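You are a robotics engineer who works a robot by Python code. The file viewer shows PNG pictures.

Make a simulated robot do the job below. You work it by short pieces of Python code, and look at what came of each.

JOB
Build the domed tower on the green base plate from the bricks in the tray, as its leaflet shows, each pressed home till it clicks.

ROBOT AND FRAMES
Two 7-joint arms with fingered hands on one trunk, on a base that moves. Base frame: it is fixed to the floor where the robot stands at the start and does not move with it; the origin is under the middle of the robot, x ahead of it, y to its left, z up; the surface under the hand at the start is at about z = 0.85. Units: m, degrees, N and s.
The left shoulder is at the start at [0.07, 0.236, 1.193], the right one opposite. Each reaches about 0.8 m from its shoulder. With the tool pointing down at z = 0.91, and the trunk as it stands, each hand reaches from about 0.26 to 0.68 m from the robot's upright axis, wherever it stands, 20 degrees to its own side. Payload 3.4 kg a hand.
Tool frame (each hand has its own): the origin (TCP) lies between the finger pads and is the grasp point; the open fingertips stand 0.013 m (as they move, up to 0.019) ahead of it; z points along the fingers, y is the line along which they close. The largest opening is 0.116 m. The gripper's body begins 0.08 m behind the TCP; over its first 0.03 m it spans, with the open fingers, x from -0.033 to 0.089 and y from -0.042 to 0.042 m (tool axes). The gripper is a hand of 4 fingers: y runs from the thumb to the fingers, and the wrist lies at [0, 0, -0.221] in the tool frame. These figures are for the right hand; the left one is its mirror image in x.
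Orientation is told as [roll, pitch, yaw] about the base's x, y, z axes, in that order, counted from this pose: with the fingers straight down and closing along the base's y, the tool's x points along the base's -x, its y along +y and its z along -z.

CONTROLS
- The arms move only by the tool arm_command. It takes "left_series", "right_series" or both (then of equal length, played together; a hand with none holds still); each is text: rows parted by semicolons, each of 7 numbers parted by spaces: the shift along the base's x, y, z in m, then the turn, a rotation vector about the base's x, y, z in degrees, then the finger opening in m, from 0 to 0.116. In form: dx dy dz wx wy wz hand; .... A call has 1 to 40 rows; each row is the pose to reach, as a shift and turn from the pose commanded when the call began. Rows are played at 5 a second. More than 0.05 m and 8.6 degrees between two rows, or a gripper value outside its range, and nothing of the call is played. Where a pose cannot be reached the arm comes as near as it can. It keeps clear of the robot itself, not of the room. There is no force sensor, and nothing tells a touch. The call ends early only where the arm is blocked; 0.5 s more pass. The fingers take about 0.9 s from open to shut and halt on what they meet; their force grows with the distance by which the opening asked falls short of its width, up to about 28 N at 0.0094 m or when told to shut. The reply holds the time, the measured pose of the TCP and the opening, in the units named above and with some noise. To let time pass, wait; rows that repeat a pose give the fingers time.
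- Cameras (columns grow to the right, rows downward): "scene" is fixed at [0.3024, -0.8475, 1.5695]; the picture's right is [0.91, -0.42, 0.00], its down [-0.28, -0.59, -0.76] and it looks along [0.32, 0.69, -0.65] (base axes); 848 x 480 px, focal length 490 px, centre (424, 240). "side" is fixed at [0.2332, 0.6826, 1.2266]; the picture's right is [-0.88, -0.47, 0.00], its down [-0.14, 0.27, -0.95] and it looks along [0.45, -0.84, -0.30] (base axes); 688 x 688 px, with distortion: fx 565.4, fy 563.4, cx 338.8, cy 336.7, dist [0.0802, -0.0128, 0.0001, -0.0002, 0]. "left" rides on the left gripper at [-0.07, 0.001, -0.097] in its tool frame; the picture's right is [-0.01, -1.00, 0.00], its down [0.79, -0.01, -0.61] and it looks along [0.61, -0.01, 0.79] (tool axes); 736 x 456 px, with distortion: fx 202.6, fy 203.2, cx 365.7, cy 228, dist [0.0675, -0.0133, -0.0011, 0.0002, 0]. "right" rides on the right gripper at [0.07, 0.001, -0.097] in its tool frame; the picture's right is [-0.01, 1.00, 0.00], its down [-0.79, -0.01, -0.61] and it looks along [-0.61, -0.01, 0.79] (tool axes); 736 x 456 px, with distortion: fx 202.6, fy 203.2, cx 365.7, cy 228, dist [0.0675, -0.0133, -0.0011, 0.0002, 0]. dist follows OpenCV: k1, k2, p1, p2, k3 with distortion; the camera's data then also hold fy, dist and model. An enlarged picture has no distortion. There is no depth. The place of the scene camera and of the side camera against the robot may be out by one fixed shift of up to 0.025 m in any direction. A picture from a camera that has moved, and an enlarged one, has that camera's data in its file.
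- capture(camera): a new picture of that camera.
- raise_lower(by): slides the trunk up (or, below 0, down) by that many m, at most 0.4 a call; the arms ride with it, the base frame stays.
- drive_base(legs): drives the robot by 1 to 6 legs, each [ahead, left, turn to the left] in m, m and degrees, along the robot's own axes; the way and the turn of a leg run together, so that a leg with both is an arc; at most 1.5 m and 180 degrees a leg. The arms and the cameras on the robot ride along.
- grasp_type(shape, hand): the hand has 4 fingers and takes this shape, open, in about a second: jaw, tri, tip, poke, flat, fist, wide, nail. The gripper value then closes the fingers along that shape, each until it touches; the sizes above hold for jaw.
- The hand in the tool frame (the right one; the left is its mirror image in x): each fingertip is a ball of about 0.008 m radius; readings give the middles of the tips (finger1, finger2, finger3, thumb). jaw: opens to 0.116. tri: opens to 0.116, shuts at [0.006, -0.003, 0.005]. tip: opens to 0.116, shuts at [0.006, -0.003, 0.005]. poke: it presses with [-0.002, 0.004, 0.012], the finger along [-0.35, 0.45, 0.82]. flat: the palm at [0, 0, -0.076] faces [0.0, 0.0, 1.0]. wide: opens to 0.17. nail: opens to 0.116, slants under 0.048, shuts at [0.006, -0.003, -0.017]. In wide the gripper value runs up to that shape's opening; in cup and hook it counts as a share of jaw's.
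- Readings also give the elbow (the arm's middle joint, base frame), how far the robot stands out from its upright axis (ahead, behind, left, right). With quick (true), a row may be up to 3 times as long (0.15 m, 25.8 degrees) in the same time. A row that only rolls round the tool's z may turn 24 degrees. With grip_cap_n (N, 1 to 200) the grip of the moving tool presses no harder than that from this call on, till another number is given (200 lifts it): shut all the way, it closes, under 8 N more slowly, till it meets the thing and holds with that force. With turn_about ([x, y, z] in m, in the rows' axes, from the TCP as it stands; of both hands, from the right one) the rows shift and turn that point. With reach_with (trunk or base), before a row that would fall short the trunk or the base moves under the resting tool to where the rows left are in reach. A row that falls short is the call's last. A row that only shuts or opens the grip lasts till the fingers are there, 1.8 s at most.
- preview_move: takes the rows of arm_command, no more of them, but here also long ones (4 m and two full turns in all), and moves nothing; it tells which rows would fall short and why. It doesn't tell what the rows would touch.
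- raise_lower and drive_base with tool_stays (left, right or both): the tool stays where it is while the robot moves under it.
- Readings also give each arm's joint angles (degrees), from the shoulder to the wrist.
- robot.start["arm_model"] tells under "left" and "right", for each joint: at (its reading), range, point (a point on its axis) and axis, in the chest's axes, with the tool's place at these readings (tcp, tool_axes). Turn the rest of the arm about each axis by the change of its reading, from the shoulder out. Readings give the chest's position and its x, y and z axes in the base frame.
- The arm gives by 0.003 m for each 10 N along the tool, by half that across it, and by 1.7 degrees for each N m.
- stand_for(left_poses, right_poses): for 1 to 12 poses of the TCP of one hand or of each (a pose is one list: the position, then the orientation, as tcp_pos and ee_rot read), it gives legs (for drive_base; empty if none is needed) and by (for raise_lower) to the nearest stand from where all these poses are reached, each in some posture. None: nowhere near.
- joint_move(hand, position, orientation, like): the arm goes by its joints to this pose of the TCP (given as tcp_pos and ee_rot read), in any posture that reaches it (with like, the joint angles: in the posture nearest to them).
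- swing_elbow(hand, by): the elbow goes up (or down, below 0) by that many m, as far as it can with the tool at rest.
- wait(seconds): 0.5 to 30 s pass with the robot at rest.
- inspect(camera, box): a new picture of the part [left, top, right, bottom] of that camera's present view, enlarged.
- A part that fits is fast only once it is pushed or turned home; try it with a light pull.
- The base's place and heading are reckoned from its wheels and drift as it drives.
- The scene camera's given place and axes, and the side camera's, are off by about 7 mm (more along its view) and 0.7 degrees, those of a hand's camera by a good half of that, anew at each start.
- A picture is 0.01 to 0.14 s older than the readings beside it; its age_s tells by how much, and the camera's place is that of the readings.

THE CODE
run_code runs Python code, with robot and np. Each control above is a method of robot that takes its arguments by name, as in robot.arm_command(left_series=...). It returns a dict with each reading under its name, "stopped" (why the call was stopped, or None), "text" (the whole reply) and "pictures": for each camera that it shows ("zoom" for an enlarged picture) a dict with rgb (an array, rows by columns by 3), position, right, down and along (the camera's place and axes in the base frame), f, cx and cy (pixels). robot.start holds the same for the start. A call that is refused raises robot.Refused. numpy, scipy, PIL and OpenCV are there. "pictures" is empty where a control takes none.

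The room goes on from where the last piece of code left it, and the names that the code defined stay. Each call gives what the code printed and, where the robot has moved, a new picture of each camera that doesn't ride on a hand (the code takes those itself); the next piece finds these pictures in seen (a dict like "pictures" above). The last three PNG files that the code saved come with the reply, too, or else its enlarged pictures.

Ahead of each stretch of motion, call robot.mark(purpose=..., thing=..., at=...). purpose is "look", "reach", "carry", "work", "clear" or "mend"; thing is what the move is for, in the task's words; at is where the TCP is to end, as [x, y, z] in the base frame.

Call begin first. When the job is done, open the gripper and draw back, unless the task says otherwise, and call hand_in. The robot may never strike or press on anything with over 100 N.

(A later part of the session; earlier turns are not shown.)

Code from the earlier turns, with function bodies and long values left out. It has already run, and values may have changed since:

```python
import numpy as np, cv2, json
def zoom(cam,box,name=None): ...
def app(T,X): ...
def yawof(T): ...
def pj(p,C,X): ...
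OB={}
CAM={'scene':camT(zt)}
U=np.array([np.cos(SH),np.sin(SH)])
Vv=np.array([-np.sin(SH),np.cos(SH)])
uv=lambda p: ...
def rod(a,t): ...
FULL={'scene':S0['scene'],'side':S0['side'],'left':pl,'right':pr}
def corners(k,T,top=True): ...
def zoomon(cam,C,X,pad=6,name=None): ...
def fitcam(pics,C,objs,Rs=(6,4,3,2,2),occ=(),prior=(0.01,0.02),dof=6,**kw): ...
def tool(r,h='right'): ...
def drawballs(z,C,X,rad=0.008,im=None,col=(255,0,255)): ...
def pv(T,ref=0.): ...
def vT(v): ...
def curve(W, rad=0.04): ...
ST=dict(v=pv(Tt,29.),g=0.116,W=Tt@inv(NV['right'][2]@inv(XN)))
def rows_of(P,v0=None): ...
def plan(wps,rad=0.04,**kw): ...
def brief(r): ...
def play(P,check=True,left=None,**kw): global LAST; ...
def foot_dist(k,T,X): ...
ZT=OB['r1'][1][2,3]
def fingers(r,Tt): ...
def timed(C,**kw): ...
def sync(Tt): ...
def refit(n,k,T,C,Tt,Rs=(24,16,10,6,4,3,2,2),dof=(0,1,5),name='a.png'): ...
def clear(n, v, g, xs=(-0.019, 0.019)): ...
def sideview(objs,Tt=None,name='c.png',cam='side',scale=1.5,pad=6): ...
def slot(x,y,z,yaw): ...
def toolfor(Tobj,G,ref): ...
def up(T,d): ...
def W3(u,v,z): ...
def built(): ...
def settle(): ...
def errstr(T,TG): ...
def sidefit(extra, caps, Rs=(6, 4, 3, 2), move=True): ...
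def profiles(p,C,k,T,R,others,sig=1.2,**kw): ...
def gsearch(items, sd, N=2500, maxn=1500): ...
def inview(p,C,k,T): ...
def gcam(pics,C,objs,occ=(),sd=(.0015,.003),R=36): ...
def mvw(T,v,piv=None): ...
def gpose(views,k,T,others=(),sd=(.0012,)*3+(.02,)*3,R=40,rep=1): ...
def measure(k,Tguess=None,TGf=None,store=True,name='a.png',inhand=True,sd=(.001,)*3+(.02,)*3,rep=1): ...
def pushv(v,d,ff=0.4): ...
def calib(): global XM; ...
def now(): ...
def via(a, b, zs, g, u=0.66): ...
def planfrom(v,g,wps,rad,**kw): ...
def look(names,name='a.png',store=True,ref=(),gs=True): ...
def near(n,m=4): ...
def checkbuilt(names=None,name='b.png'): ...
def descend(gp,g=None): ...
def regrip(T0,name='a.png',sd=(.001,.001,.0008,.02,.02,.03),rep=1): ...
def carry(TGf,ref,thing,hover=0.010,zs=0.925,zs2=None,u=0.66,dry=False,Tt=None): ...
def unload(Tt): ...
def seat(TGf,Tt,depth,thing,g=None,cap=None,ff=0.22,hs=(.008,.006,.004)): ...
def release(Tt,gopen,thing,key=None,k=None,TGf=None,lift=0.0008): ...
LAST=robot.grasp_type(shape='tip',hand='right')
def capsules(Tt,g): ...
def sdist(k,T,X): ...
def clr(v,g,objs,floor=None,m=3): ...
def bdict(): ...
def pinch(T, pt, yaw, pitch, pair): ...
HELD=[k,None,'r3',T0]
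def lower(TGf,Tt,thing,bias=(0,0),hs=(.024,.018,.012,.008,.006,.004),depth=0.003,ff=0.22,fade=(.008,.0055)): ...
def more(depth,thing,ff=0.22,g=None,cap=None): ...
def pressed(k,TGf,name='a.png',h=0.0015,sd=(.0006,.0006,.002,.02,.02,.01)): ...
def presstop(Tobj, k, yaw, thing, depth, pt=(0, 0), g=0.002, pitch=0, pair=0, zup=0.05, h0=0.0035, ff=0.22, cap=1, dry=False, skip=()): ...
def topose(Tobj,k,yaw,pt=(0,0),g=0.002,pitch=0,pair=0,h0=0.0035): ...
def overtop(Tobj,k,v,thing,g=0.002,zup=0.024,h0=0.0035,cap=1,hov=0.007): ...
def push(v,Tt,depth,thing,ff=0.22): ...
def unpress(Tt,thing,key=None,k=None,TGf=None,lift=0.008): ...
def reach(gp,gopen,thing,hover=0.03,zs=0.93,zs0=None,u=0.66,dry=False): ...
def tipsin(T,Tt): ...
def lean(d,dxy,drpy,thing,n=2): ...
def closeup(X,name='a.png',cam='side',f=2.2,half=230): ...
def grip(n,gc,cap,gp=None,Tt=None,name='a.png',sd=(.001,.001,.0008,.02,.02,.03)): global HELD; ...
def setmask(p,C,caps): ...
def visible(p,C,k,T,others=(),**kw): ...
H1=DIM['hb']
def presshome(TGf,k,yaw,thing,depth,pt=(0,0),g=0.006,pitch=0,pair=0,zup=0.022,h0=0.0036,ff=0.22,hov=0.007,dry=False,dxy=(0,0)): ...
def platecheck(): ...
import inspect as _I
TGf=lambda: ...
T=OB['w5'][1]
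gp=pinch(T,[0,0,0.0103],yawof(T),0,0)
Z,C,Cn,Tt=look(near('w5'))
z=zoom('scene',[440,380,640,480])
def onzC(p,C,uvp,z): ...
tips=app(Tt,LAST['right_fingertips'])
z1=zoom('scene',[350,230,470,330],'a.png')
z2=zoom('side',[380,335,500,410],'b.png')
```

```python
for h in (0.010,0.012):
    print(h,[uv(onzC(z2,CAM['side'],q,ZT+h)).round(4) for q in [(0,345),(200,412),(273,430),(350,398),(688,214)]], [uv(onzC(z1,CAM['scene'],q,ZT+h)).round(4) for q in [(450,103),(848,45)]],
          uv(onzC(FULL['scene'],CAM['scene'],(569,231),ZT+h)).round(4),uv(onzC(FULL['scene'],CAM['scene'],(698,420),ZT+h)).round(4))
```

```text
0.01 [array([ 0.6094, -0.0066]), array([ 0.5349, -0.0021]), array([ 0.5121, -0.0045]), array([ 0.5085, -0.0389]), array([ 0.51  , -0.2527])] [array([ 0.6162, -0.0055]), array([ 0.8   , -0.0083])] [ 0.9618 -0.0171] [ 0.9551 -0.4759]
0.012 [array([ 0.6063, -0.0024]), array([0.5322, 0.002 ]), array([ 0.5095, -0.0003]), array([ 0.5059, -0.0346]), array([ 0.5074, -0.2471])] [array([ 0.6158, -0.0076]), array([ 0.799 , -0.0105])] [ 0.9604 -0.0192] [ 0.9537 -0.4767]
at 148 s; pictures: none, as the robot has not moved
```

```python
_sdist0=sdist
def sdist(k,T,X):
    if k!='rim': return _sdist0(k,T,X)
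    u=X[:,:2]@U; v=X[:,:2]@Vv; a=abs(u-0.733)-0.224; b=abs(v+0.239)-0.234
    d=np.where((a>0)|(b>0),np.hypot(np.maximum(a,0),np.maximum(b,0)),-np.maximum(a,b))
    return np.hypot(d,np.maximum(X[:,2]-(ZT+0.0075),0))-0.004
RIM={'rim':('rim',np.eye(4))}
def tray(): d=dict(OB); d.update(RIM); return d
print('now',clr(pv(Tt,-48),0.028,tray()))
for n in ('w5','w4'):
  T=OB[n][1]
  for g in (0.028,0.022,0.019):
    print(n,g,[(y,clr(pinch(T,[0,0,0.0108],y,0,0),g,RIM)[0][0]) for y in (-103,-75,-48,-30,-20,-13,0,20,77)], clr(pinch(T,[0,0,0.0108],-13,0,0),g,OB,m=1))
```

```text
now [(-2.5, 'rim'), (3.2, 'w5'), (54.8, 'w4')]
w5 0.028 [(-103, 4.6), (-75, -3.1), (-48, -4.8), (-30, -3.0), (-20, -1.1), (-13, 0.6), (0, -2.3), (20, -4.6), (77, 4.6)] [(5.1, 'w5')]
w5 0.022 [(-103, 4.6), (-75, -1.8), (-48, -2.7), (-30, -0.8), (-20, 1.0), (-13, 2.7), (0, -0.0), (20, -2.6), (77, 4.6)] [(2.9, 'w5')]
w5 0.019 [(-103, 4.6), (-75, -1.1), (-48, -1.8), (-30, 0.2), (-20, 2.0), (-13, 3.7), (0, 0.9), (20, -1.6), (77, 4.6)] [(1.8, 'w5')]
w4 0.028 [(-103, 2.2), (-75, -5.3), (-48, -6.9), (-30, -5.0), (-20, -3.1), (-13, -1.4), (0, -4.1), (20, -6.8), (77, 2.2)] [(5.1, 'w4')]
w4 0.022 [(-103, 2.2), (-75, -4.1), (-48, -4.8), (-30, -2.8), (-20, -0.8), (-13, 0.7), (0, -2.0), (20, -4.6), (77, 2.2)] [(2.9, 'w4')]
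w4 0.019 [(-103, 2.2), (-75, -3.5), (-48, -3.7), (-30, -1.7), (-20, 0.2), (-13, 1.8), (0, -0.9), (20, -3.6), (77, 2.2)] [(1.8, 'w4')]
at 148 s; pictures: none, as the robot has not moved
```

```python
T=OB['w5'][1]; gp=pinch(T,[0,0,0.0106],-13,0,0); vm=pv(Tt,-48)
off=np.array([0.0008,0.001,0,0,0,0])
robot.mark(purpose='mend',thing='white round brick',at=list(gp[:3]))
P=[np.r_[ST['v']+[0,0,0.005,0,0,0],0.028],np.r_[ST['v']+[0,0,0.010,0,0,0]+off,0.022]]
for s,h in ((.15,.011),(.37,.011),(.6,.010),(.82,.008),(.96,.004),(1,.001),(1,0)):
    v=gp+off+[0,0,h,0,0,0]; v[5]=-48.06+s*35.06; P.append(np.r_[v,0.022])
print([clr(p[:6]-off,p[6],tray(),m=1) for p in P])
play(np.array(P))
Z,C,Cn,Tt=look(near('w5'))
tipsin(OB['w5'][1],Tt); print(clr(pv(Tt,-13),0.022,tray()))
```

```text
[[(-3.8, 'rim')], [(2.3, 'rim')], [(3.0, 'w5')], [(3.1, 'w5')], [(3.0, 'w5')], [(2.9, 'w5')], [(2.9, 'w5')], [(2.9, 'w5')], [(2.5, 'rim')]]
t 151.4 stopped None tcp [0.6384, -0.5922, 0.8707] [-0.1, 0.0, -13.5] gap 0.0227 q [84.5, 123.5, -107.8, 78.2, 97.9, -68.8, -95.0] chest z 1.1939
 tips [[0.0191, 0.0194, 0.0053], [-0.0184, 0.0195, 0.0054], [-0.0196, -0.0195, 0.0047], [0.02, -0.019, 0.0036]]
["right joints allow a turn about the tool's z of: [270.0, -70.0]"]
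cam vs guess [-1.84  0.43  0.51 -0.11  0.1   0.17] 0.281 {'n': 840, 'med': 0.42, 'sd': array([0.12, 0.18, 0.21, 0.09, 0.06, 0.03])}
tool-cmd [-0.41 -0.4  -1.04  0.06  0.04 -0.39]
tips in piece [[-26.9, 5.8, 9.1], [3.8, 27.2, 9.0], [27.0, -4.2, 9.6], [-5.8, -26.3, 10.8]]
[(2.2, 'rim'), (2.2, 'w5'), (52.3, 's4')]
at 151 s; pictures: scene, side, a.png
```

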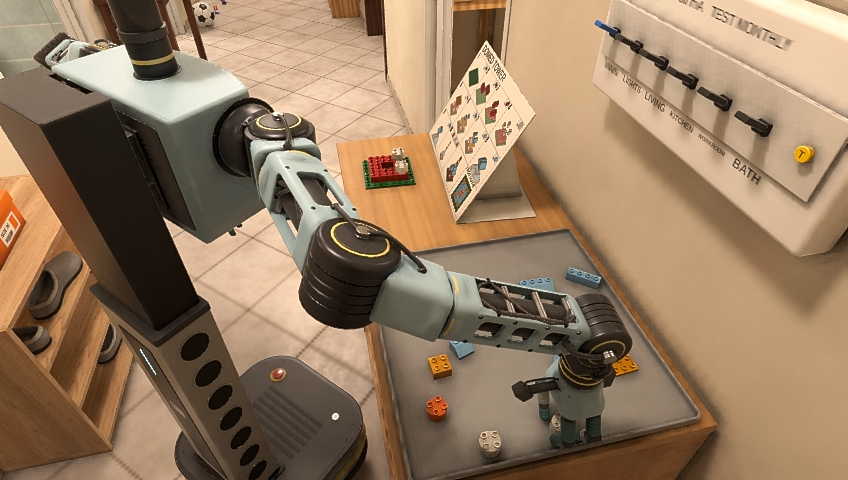

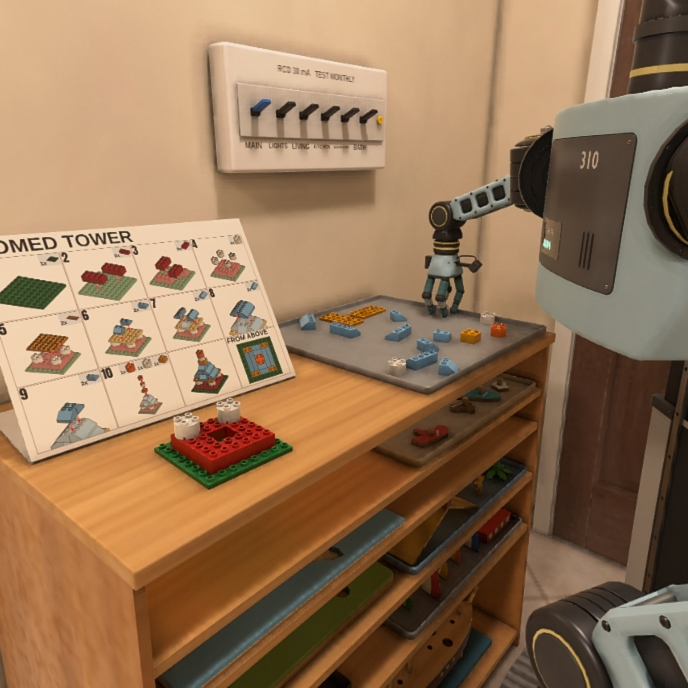

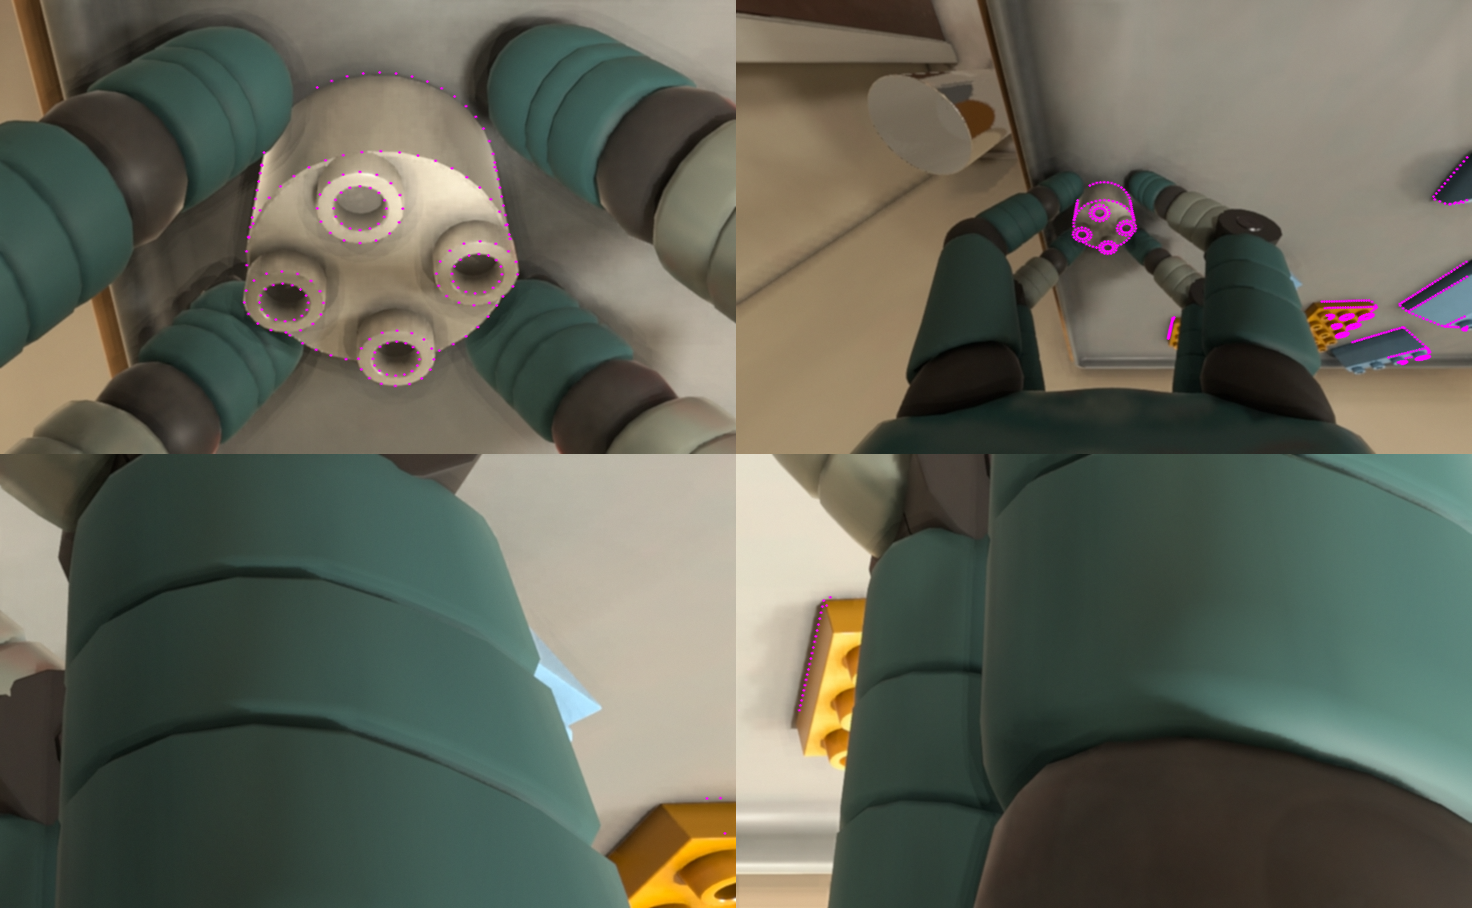

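```python
checkbuilt(names=['W1','W2'],name=None)
T,Tt=grip('w5',0.004,4,gp,Tt)
TGf=lambda:slot(-32,-32,H1,0)
for yw in (0,90,-90):
    v=toolfor(slot(-32,-32,H1+0.001,yw),HELD[1],0); print(yw,v,clr(v,0.006,bdict()),clr(v+[0,0,.002,0,0,0],0.024,bdict()))
```

```text
plate d(mm) 0.86 1.40 -0.12  rot -0.00 -0.00 0.16 [(785, 792, 0.12)]
W1 height error mm -0.16 0.39 [(191, 191, 0.21)]
W2 height error mm -0.12 0.4 [(195, 195, 0.31)]
t 153.1 stopped None tcp [0.6375, -0.5937, 0.8713] [-0.1, 0.2, -13.1] gap 0.0114 q [84.4, 123.6, -107.7, 78.3, 97.9, -68.9, -95.5] chest z 1.1939
 tips [[0.0191, 0.0093, 0.0028], [-0.0193, 0.0106, 0.0039], [-0.0186, -0.0097, 0.0029], [0.0195, -0.0122, 0.0037]]
["right joints allow a turn about the tool's z of: [270.0, -70.0]"]
moved d(mm) -1.43 0.78 1.85  rot -0.06 -0.23 -6.02 0.279 [(172, 182, 0.37)]
in hand [0.0000 -0.0002 0.0139 | -179.83 0.18 -138.83] tool-cmd [-1.08  1.35  0.32 -0.09  0.03  0.08]
[[-20.6, -5.4, 11.1], [7.5, 20.9, 9.9], [20.3, 5.1, 10.9], [-6.7, -21.8, 10.3]]
0 [ 0.6306  0.1583  0.8907 -0.0082  0.2522 24.876 ] [(-2.3, 'A'), (-2.3, 'C'), (9.2, 'W1')] [(-1.5, 'C'), (-0.2, 'A'), (7.8, 'W1')]
90 [  0.6304   0.1581   0.8907  -0.0082   0.2522 114.876 ] [(-2.3, 'A'), (-2.1, 'C'), (8.0, 'W1')] [(-1.5, 'A'), (-0.1, 'C'), (6.0, 'W1')]
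-90 [  0.6308   0.1581   0.8907  -0.0082   0.2522 -65.124 ] [(-2.3, 'C'), (-2.1, 'A'), (7.5, 'W1')] [(-1.4, 'A'), (-0.2, 'C'), (5.5, 'W1')]
at 153 s; pictures: scene, side, a.png
```

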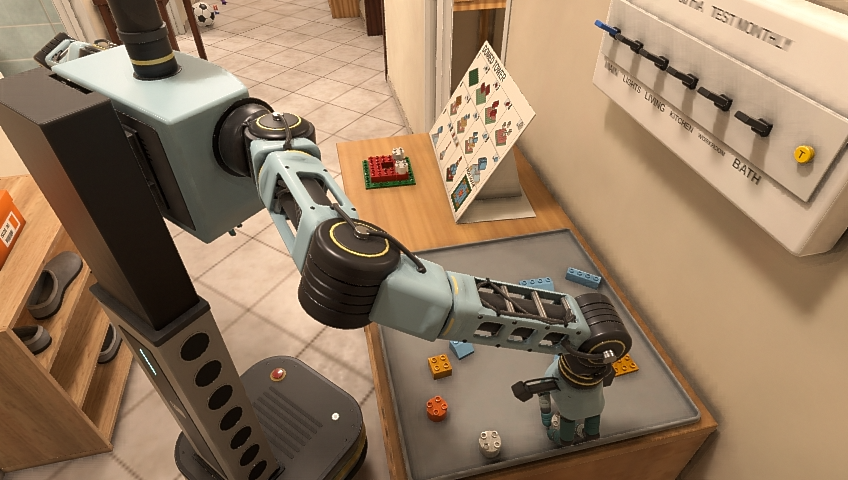

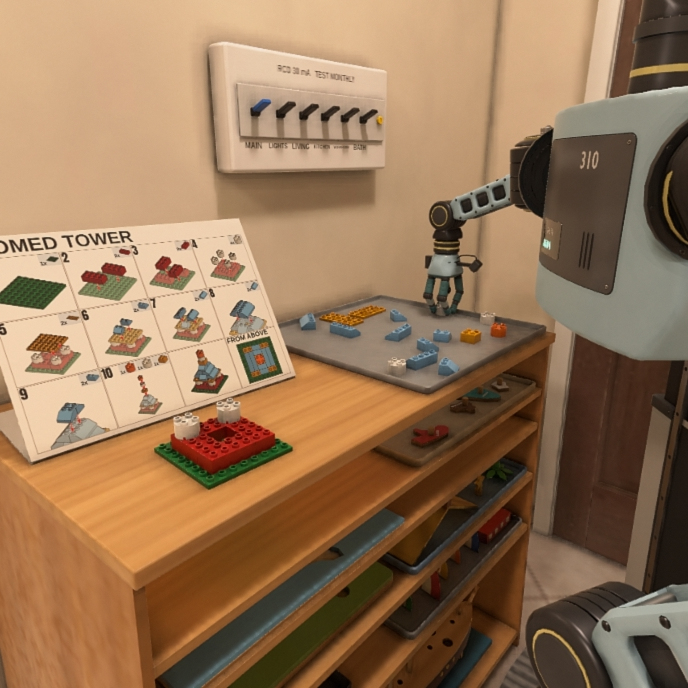

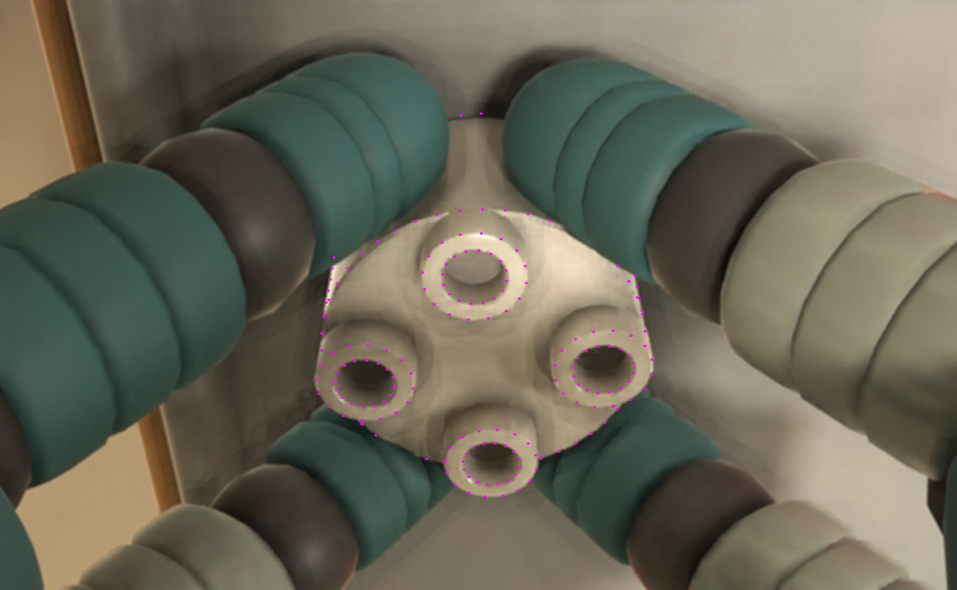

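```python
carry(TGf,25,'white round brick',hover=0.010,zs=0.92,zs2=0.93,u=0.64)
T,Tt=measure('r22',TGf=TGf,sd=(.001,.001,.001,.03,.03,.08),rep=2)
```

```text
rows 23 to [ 0.6306  0.1583  0.8997 -0.0082  0.2522 24.876 ]
t 159.2 stopped None tcp [0.6365, 0.1578, 0.9011] [-0.3, 0.2, 25.0] gap 0.0095 q [79.8, 23.3, -90.0, 90.1, 80.6, -86.3, -19.2] chest z 1.1944
 tips [[0.0194, 0.0081, 0.0028], [-0.0193, 0.0106, 0.0039], [-0.0191, -0.0082, 0.0031], [0.0195, -0.0122, 0.0037]]
["right joints allow a turn about the tool's z of: [190.0, -150.0]"]
plate d(mm) -0.17 0.13 0.00  rot 0.00 0.00 -0.01 [(501, 505, 0.14)]
  plate pose updated
cam vs guess [0.25 0.54 0.95 0.02 0.01 0.06] 0.278 {'n': 1176, 'med': 0.38, 'sd': array([0.25, 0.2 , 0.08, 0.07, 0.09, 0.04])}
OFFSET  : d(mm) 1.35 2.08 10.02  rot 0.93 0.16 1.29 0.384 [(168, 179, 0.32), (75, 75, 0.34)]
tool-cmd [ 1.07  1.08  0.58 -0.23 -0.08  0.31]
in hand [-0.0009 0.0002 0.0144 | -178.76 -0.17 -139.81]
at 159 s; pictures: scene, side, a.png
```

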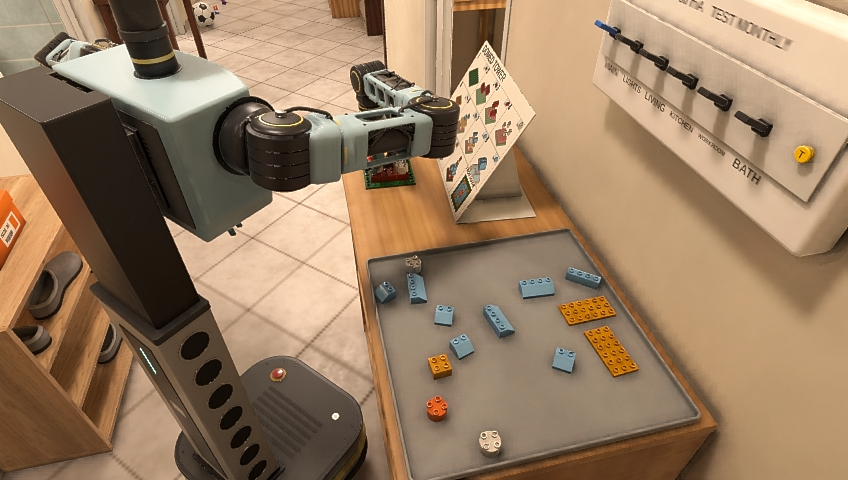

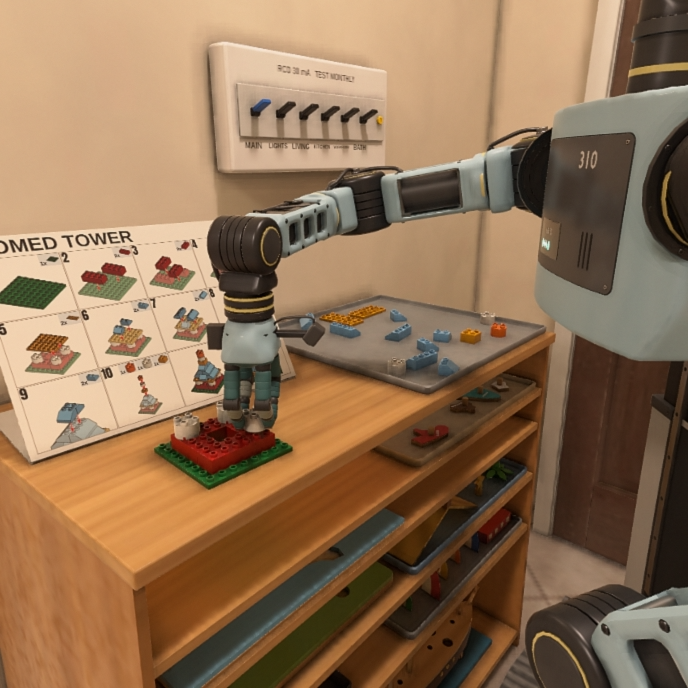

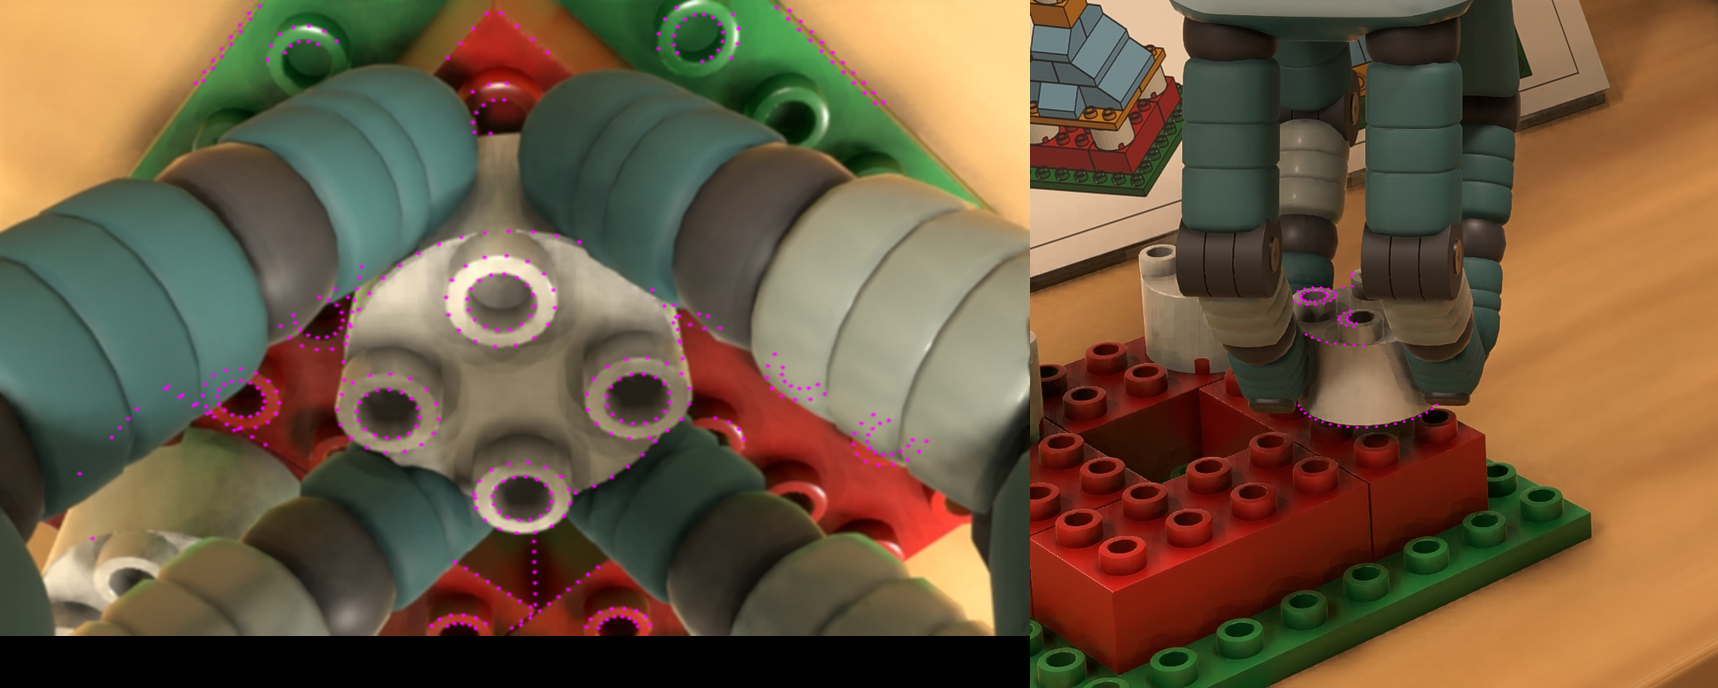

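```python
lower(TGf,Tt,'white round brick',hs=(.008,.0065,.005,.004),depth=0.0015)
T,Tt=pressed('r22',TGf,h=0.0036,sd=(.0006,.0006,.001,.02,.02,.02))
for yw,pr in ((-17,1),(-17,-1),(73,1),(73,-1)):
    v=topose(TGf(),'r22',yawof(TGf())+yw+17,(0,0),0.006,0,pr,0.0036); print(yw,pr,clr(v-[0,0,.0056,0,0,0],0.006,bdict(),m=2))
```

```text
t 160.7 stopped None tcp [0.6347, 0.1566, 0.8935] [-1.1, 0.9, 23.6] gap 0.0093 q [79.2, 22.6, -90.3, 89.0, 80.5, -86.5, -18.0] chest z 1.1944
 tips [[0.0194, 0.0081, 0.0028], [-0.0193, 0.0106, 0.0039], [-0.0194, -0.0079, 0.0022], [0.0195, -0.0122, 0.0037]]
["right joints allow a turn about the tool's z of: [190.0, -150.0]"]
plate d(mm) -0.42 -0.07 0.00  rot 0.00 0.00 -0.12 [(503, 506, 0.15)]
  plate pose updated
cam vs guess [ 0.03 -0.41 -0.45 -0.11 -0.06 -0.03] 0.28 {'n': 1294, 'med': 0.35, 'sd': array([0.2 , 0.15, 0.08, 0.05, 0.07, 0.03])}
OFFSET  : d(mm) 0.07 -0.01 3.46  rot -0.20 -0.01 -0.03 0.384 [(168, 178, 0.34), (66, 66, 0.39)]
tool-cmd [-0.59 -0.02  0.74  0.11  0.21 -0.16]
in hand [-0.0008 0.0002 0.0142 | -178.91 0.08 -139.83]
[[-20.5, -6.8, 11.6], [7.5, 20.0, 9.9], [19.5, 6.0, 11.9], [-7.5, -22.4, 10.9]]
-17 1 [(6.9, 'W1'), (15.7, 'C')]
-17 -1 [(15.8, 'C'), (17.5, 'A')]
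73 1 [(15.7, 'A'), (15.8, 'C')]
73 -1 [(15.8, 'C'), (22.4, 'A')]
at 161 s; pictures: scene, side, a.png
```

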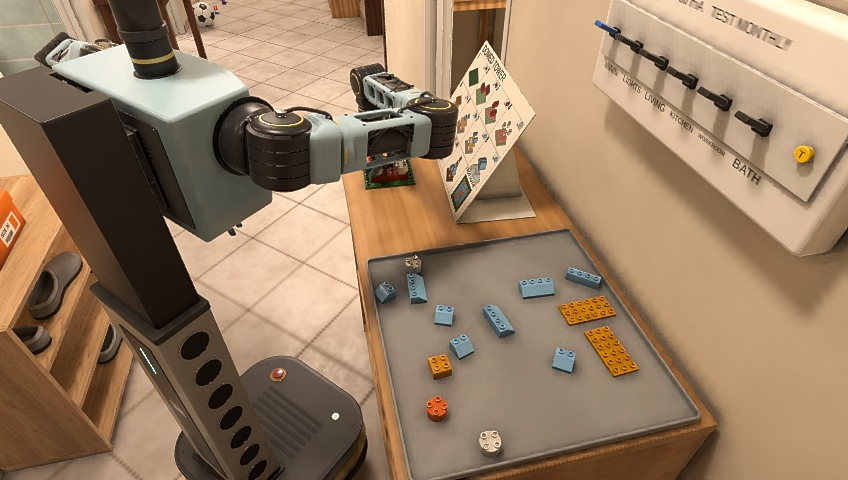

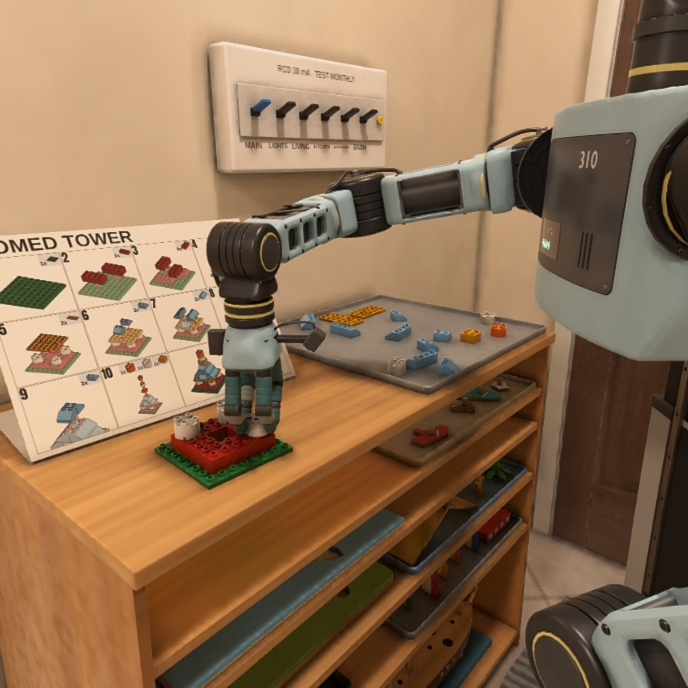

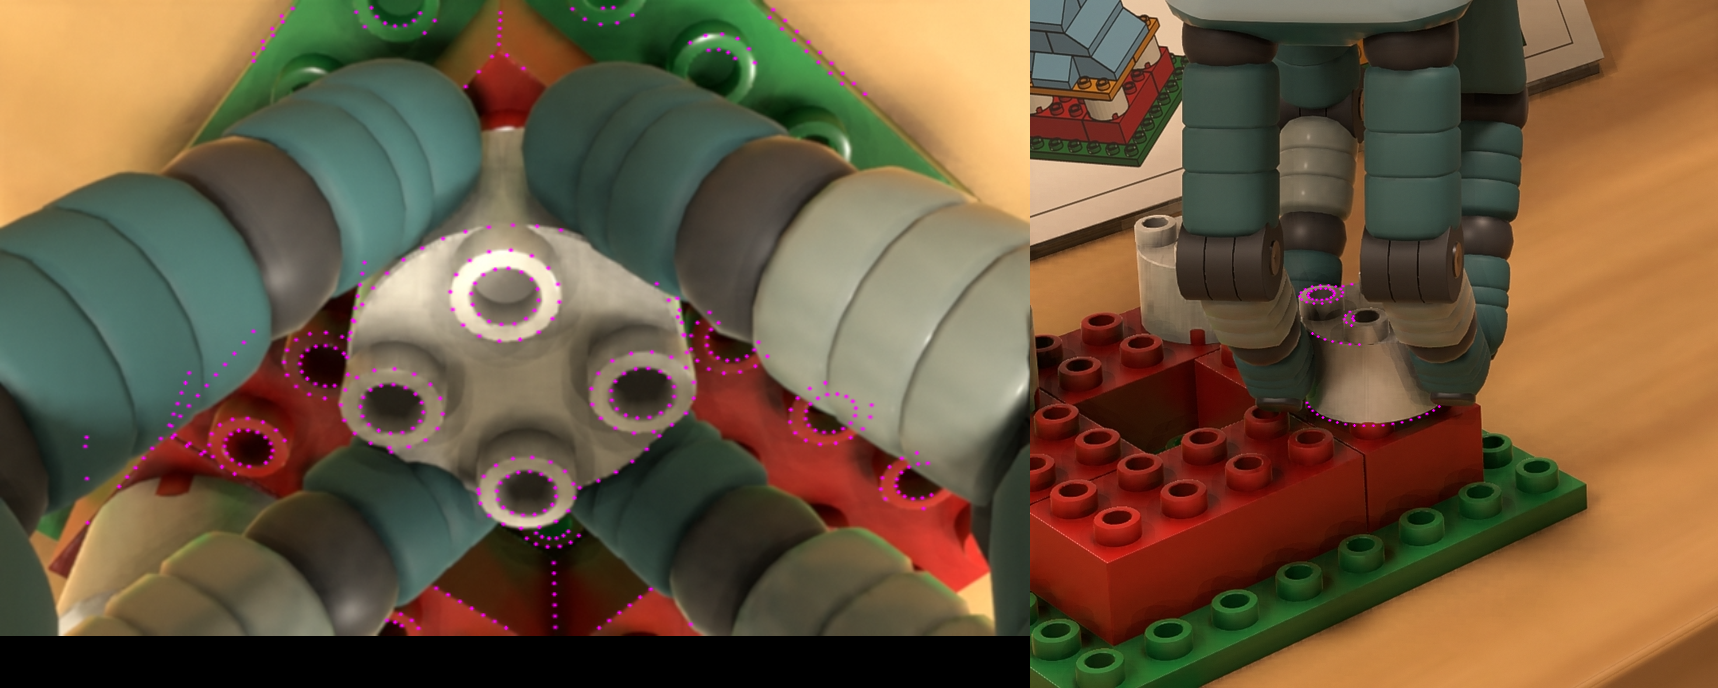

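```python
src=_I.getsource(presshome).replace("    if dry: print(robot","    assert dry or min(clr(p[:6],p[6],ob)[0] for p in P1[1:])[0]>1.0\n    if dry: print(robot")
exec(src); SRC={'presshome':src}
release(Tt,0.024,'white round brick',lift=0.002)
platecheck()
presshome(TGf,'r22',yawof(TGf()),'white round brick',0.0175,pair=1,dxy=(-1.5,0),zup=0.024)
T,Tt=pressed('r22',TGf,h=0.0005,sd=(.0006,.0006,.002,.04,.04,.01))
```

```text
t 162.0 stopped None tcp [0.6342, 0.1571, 0.8965] [-1.1, 0.9, 23.6] gap 0.0251 q [79.3, 22.7, -90.1, 89.3, 80.7, -86.8, -17.9] chest z 1.1944
 tips [[0.0188, 0.0186, 0.0039], [-0.0194, 0.0195, 0.0049], [-0.0184, -0.0203, 0.0039], [0.0188, -0.0204, 0.0038]]
["right joints allow a turn about the tool's z of: [190.0, -150.0]"]
plate d(mm) 0.06 0.46 -0.05  rot -0.00 -0.00 -0.20 [(778, 786, 0.15)]
way (5.1, 'it') others when home [(6.9, 'W1'), (15.7, 'C')]
t 165.8 stopped None tcp [0.6541, 0.1527, 0.9105] [-0.3, 0.4, -16.6] gap 0.0104 q [80.1, 24.2, -88.4, 87.2, 81.7, -87.2, 18.5] chest z 1.1939
 tips [[0.0189, 0.0113, 0.0056], [-0.0185, 0.0107, 0.0035], [-0.0193, -0.01, 0.0035], [0.0188, -0.0089, 0.0022]]
["right joints allow a turn about the tool's z of: [150.0, -190.0]"]
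plate d(mm) 0.27 1.33 0.00  rot 0.00 0.00 -0.07 [(498, 505, 0.13)]
  plate pose updated
cam vs guess [ 0.27  0.71  1.16 -0.05  0.08  0.08] 0.348 {'n': 1362, 'med': 0.41, 'sd': array([0.13, 0.14, 0.06, 0.05, 0.05, 0.03])}
OFFSET  : d(mm) 0.00 0.17 0.01  rot 0.30 -0.33 -0.12 0.402 [(104, 105, 0.65), (115, 115, 0.42)]
tool-cmd [-2.59 -1.48 11.64 -0.17  0.51  0.1 ]
in hand [0.0179 0.0015 0.0341 | -179.52 0.84 -179.70]
[[-0.6, 10.1, 28.4], [36.8, 9.7, 30.0], [37.7, -11.0, 30.1], [-0.3, -10.1, 32.0]]
at 166 s; pictures: scene, side, a.png
```

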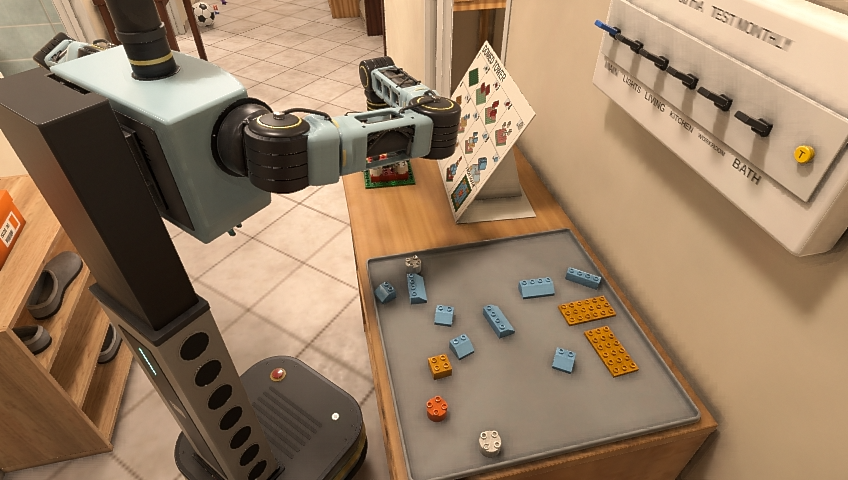

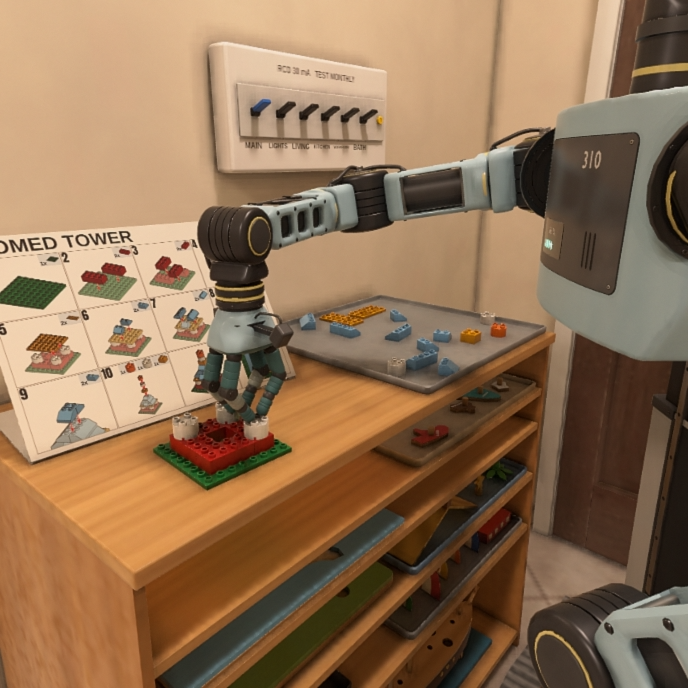

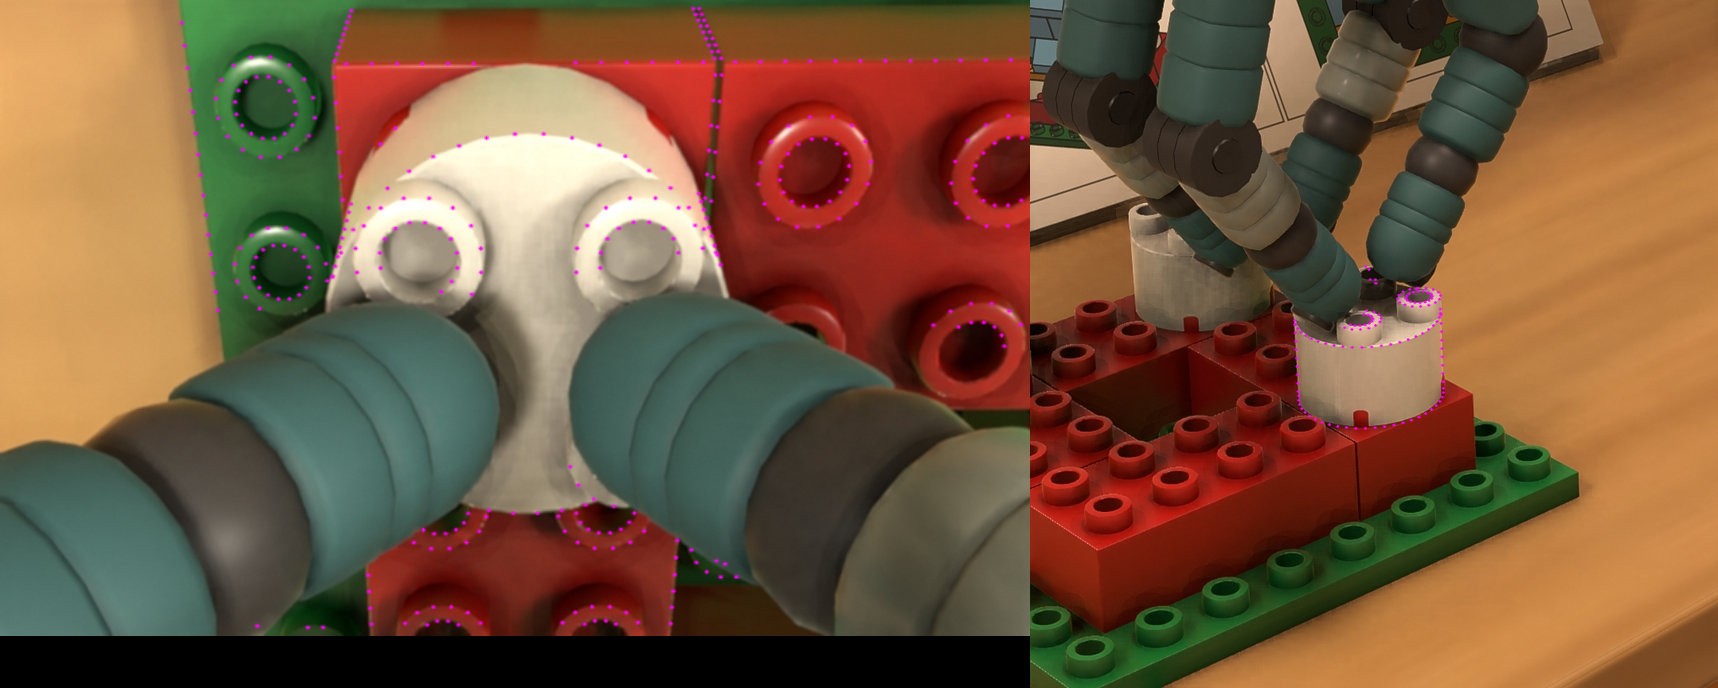

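```python
src=_I.getsource(reach).replace("ob=dict(OB);","ob=tray();").replace("    if pre is not None: P=np.r_[pre,P]","    assert dry or min(clr(p[:6],p[6],ob)[0] for p in P[2:])[0]>cmin\n    if pre is not None: P=np.r_[pre,P]").replace("dry=False):","dry=False,cmin=2.0):")
exec(src); SRC['reach']=src
unpress(Tt,'','W3','r22',TGf)
T=OB['w4'][1]; gp=pinch(T,[0,0,0.0105],-103,0,0); gp[:2]+=0.0022*Vv; print(gp)
print(clr(gp,0.029,tray(),floor=ZT,m=4))
reach(gp,0.029,'white round brick',hover=0.0008,zs=0.925,zs0=0.945,u=0.64)
Z,C,Cn,Tt=look(near('w4'))
tipsin(OB['w4'][1],Tt); print(clr(pv(Tt,-103),0.029,tray()))
```

```text
[   0.5212   -0.5672    0.8708    0.        0.     -103.    ]
[(1.3, 'floor'), (4.1, 'w4'), (4.2, 'rim'), (31.4, 'or')]
rows 25 clear (4.1, 'w4')
t 172.7 stopped None tcp [0.5246, -0.5687, 0.8713] [0.3, 0.0, -103.3] gap 0.0291 q [63.5, 141.6, -109.4, 101.4, 107.2, -51.7, -7.7] chest z 1.1938
 tips [[0.0195, 0.023, 0.0051], [-0.0188, 0.0219, 0.0042], [-0.0196, -0.0219, 0.0049], [0.0193, -0.0221, 0.0037]]
["right joints allow a turn about the tool's z of: [210.0, -160.0]"]
cam vs guess [-0.13  0.76  1.09  0.15 -0.09  0.01] 0.369 {'n': 387, 'med': 0.47, 'sd': array([0.22, 0.21, 0.09, 0.11, 0.11, 0.06])}
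tool-cmd [-1.44  0.95  0.17  0.24  0.14 -0.26]
tips in piece [[19.6, 23.9, 11.3], [21.5, -14.3, 12.1], [-22.1, -18.6, 11.2], [-25.4, 20.2, 12.5]]
[(2.4, 'w4'), (5.0, 'rim'), (30.7, 'or')]
at 173 s; pictures: scene, side, a.png
```

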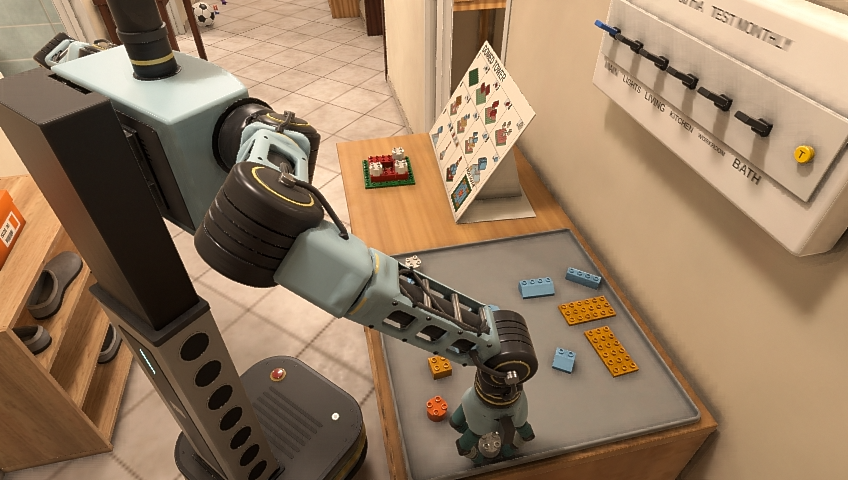

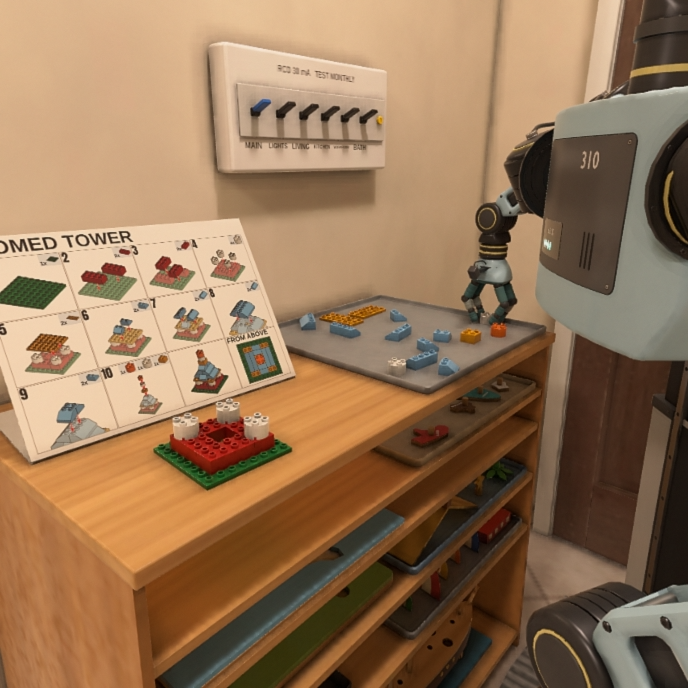

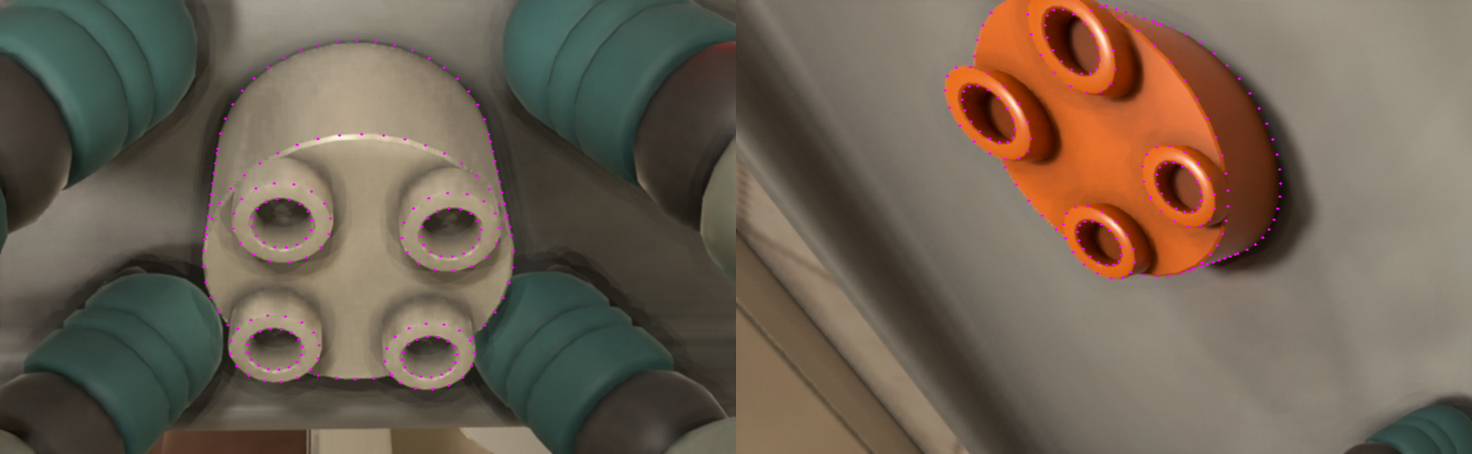

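```python
checkbuilt(names=['W3'],name=None)
gp=pinch(OB['w4'][1],[0,0,0.0103],-103,0,0); gp[:2]+=0.0005*Vv
T,Tt=grip('w4',0.004,4,gp,Tt)
for yw in (0,90,-90):
    v=toolfor(slot(-32,32,H1+0.0035,yw),HELD[1],0); print(yw,v,clr(v,0.006,bdict()),clr(v+[0,0,.001,0,0,0],0.024,bdict()))
```

```text
plate d(mm) -0.17 -0.34 -0.13  rot 0.00 -0.00 0.04 [(783, 786, 0.12)]
W3 height error mm -0.21 0.43 [(190, 191, 0.3)]
t 175.0 stopped None tcp [0.5265, -0.5699, 0.8703] [-0.3, 0.2, -102.8] gap 0.0064 q [63.9, 140.7, -109.5, 100.1, 107.6, -52.4, -8.8] chest z 1.1938
 tips [[0.0186, 0.0112, 0.0044], [-0.0188, 0.0073, 0.0034], [-0.0191, -0.0105, 0.0044], [0.0192, -0.0086, 0.0038]]
["right joints allow a turn about the tool's z of: [210.0, -160.0]"]
moved d(mm) 0.19 0.79 0.37  rot 0.16 -1.14 7.27 0.266 [(174, 181, 0.35)]
in hand [0.0003 0.0004 0.0141 | -179.98 1.43 87.81] tool-cmd [-0.06 -0.03 -0.64 -0.29  0.08  0.3 ]
[[11.8, 17.9, 9.4], [6.5, -19.4, 10.5], [-11.4, -19.0, 10.0], [-8.0, 19.2, 10.5]]
0 [   0.6487    0.221     0.8934   -1.4269   -0.0742 -108.8319] [(-1.2, 'A'), (4.3, 'D'), (11.0, 'W2')] [(1.0, 'D'), (3.5, 'A'), (9.7, 'W2')]
90 [  0.6491   0.2211   0.8934  -1.4269  -0.0742 -18.8319] [(-1.2, 'D'), (2.0, 'A'), (13.6, 'W3')] [(2.1, 'A'), (3.5, 'D'), (11.7, 'W3')]
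-90 [  0.6486   0.2213   0.8934  -1.4269  -0.0742 161.1681] [(-0.8, 'D'), (2.0, 'A'), (11.0, 'W3')] [(1.0, 'A'), (4.6, 'D'), (9.7, 'W3')]
at 175 s; pictures: scene, side, a.png
```

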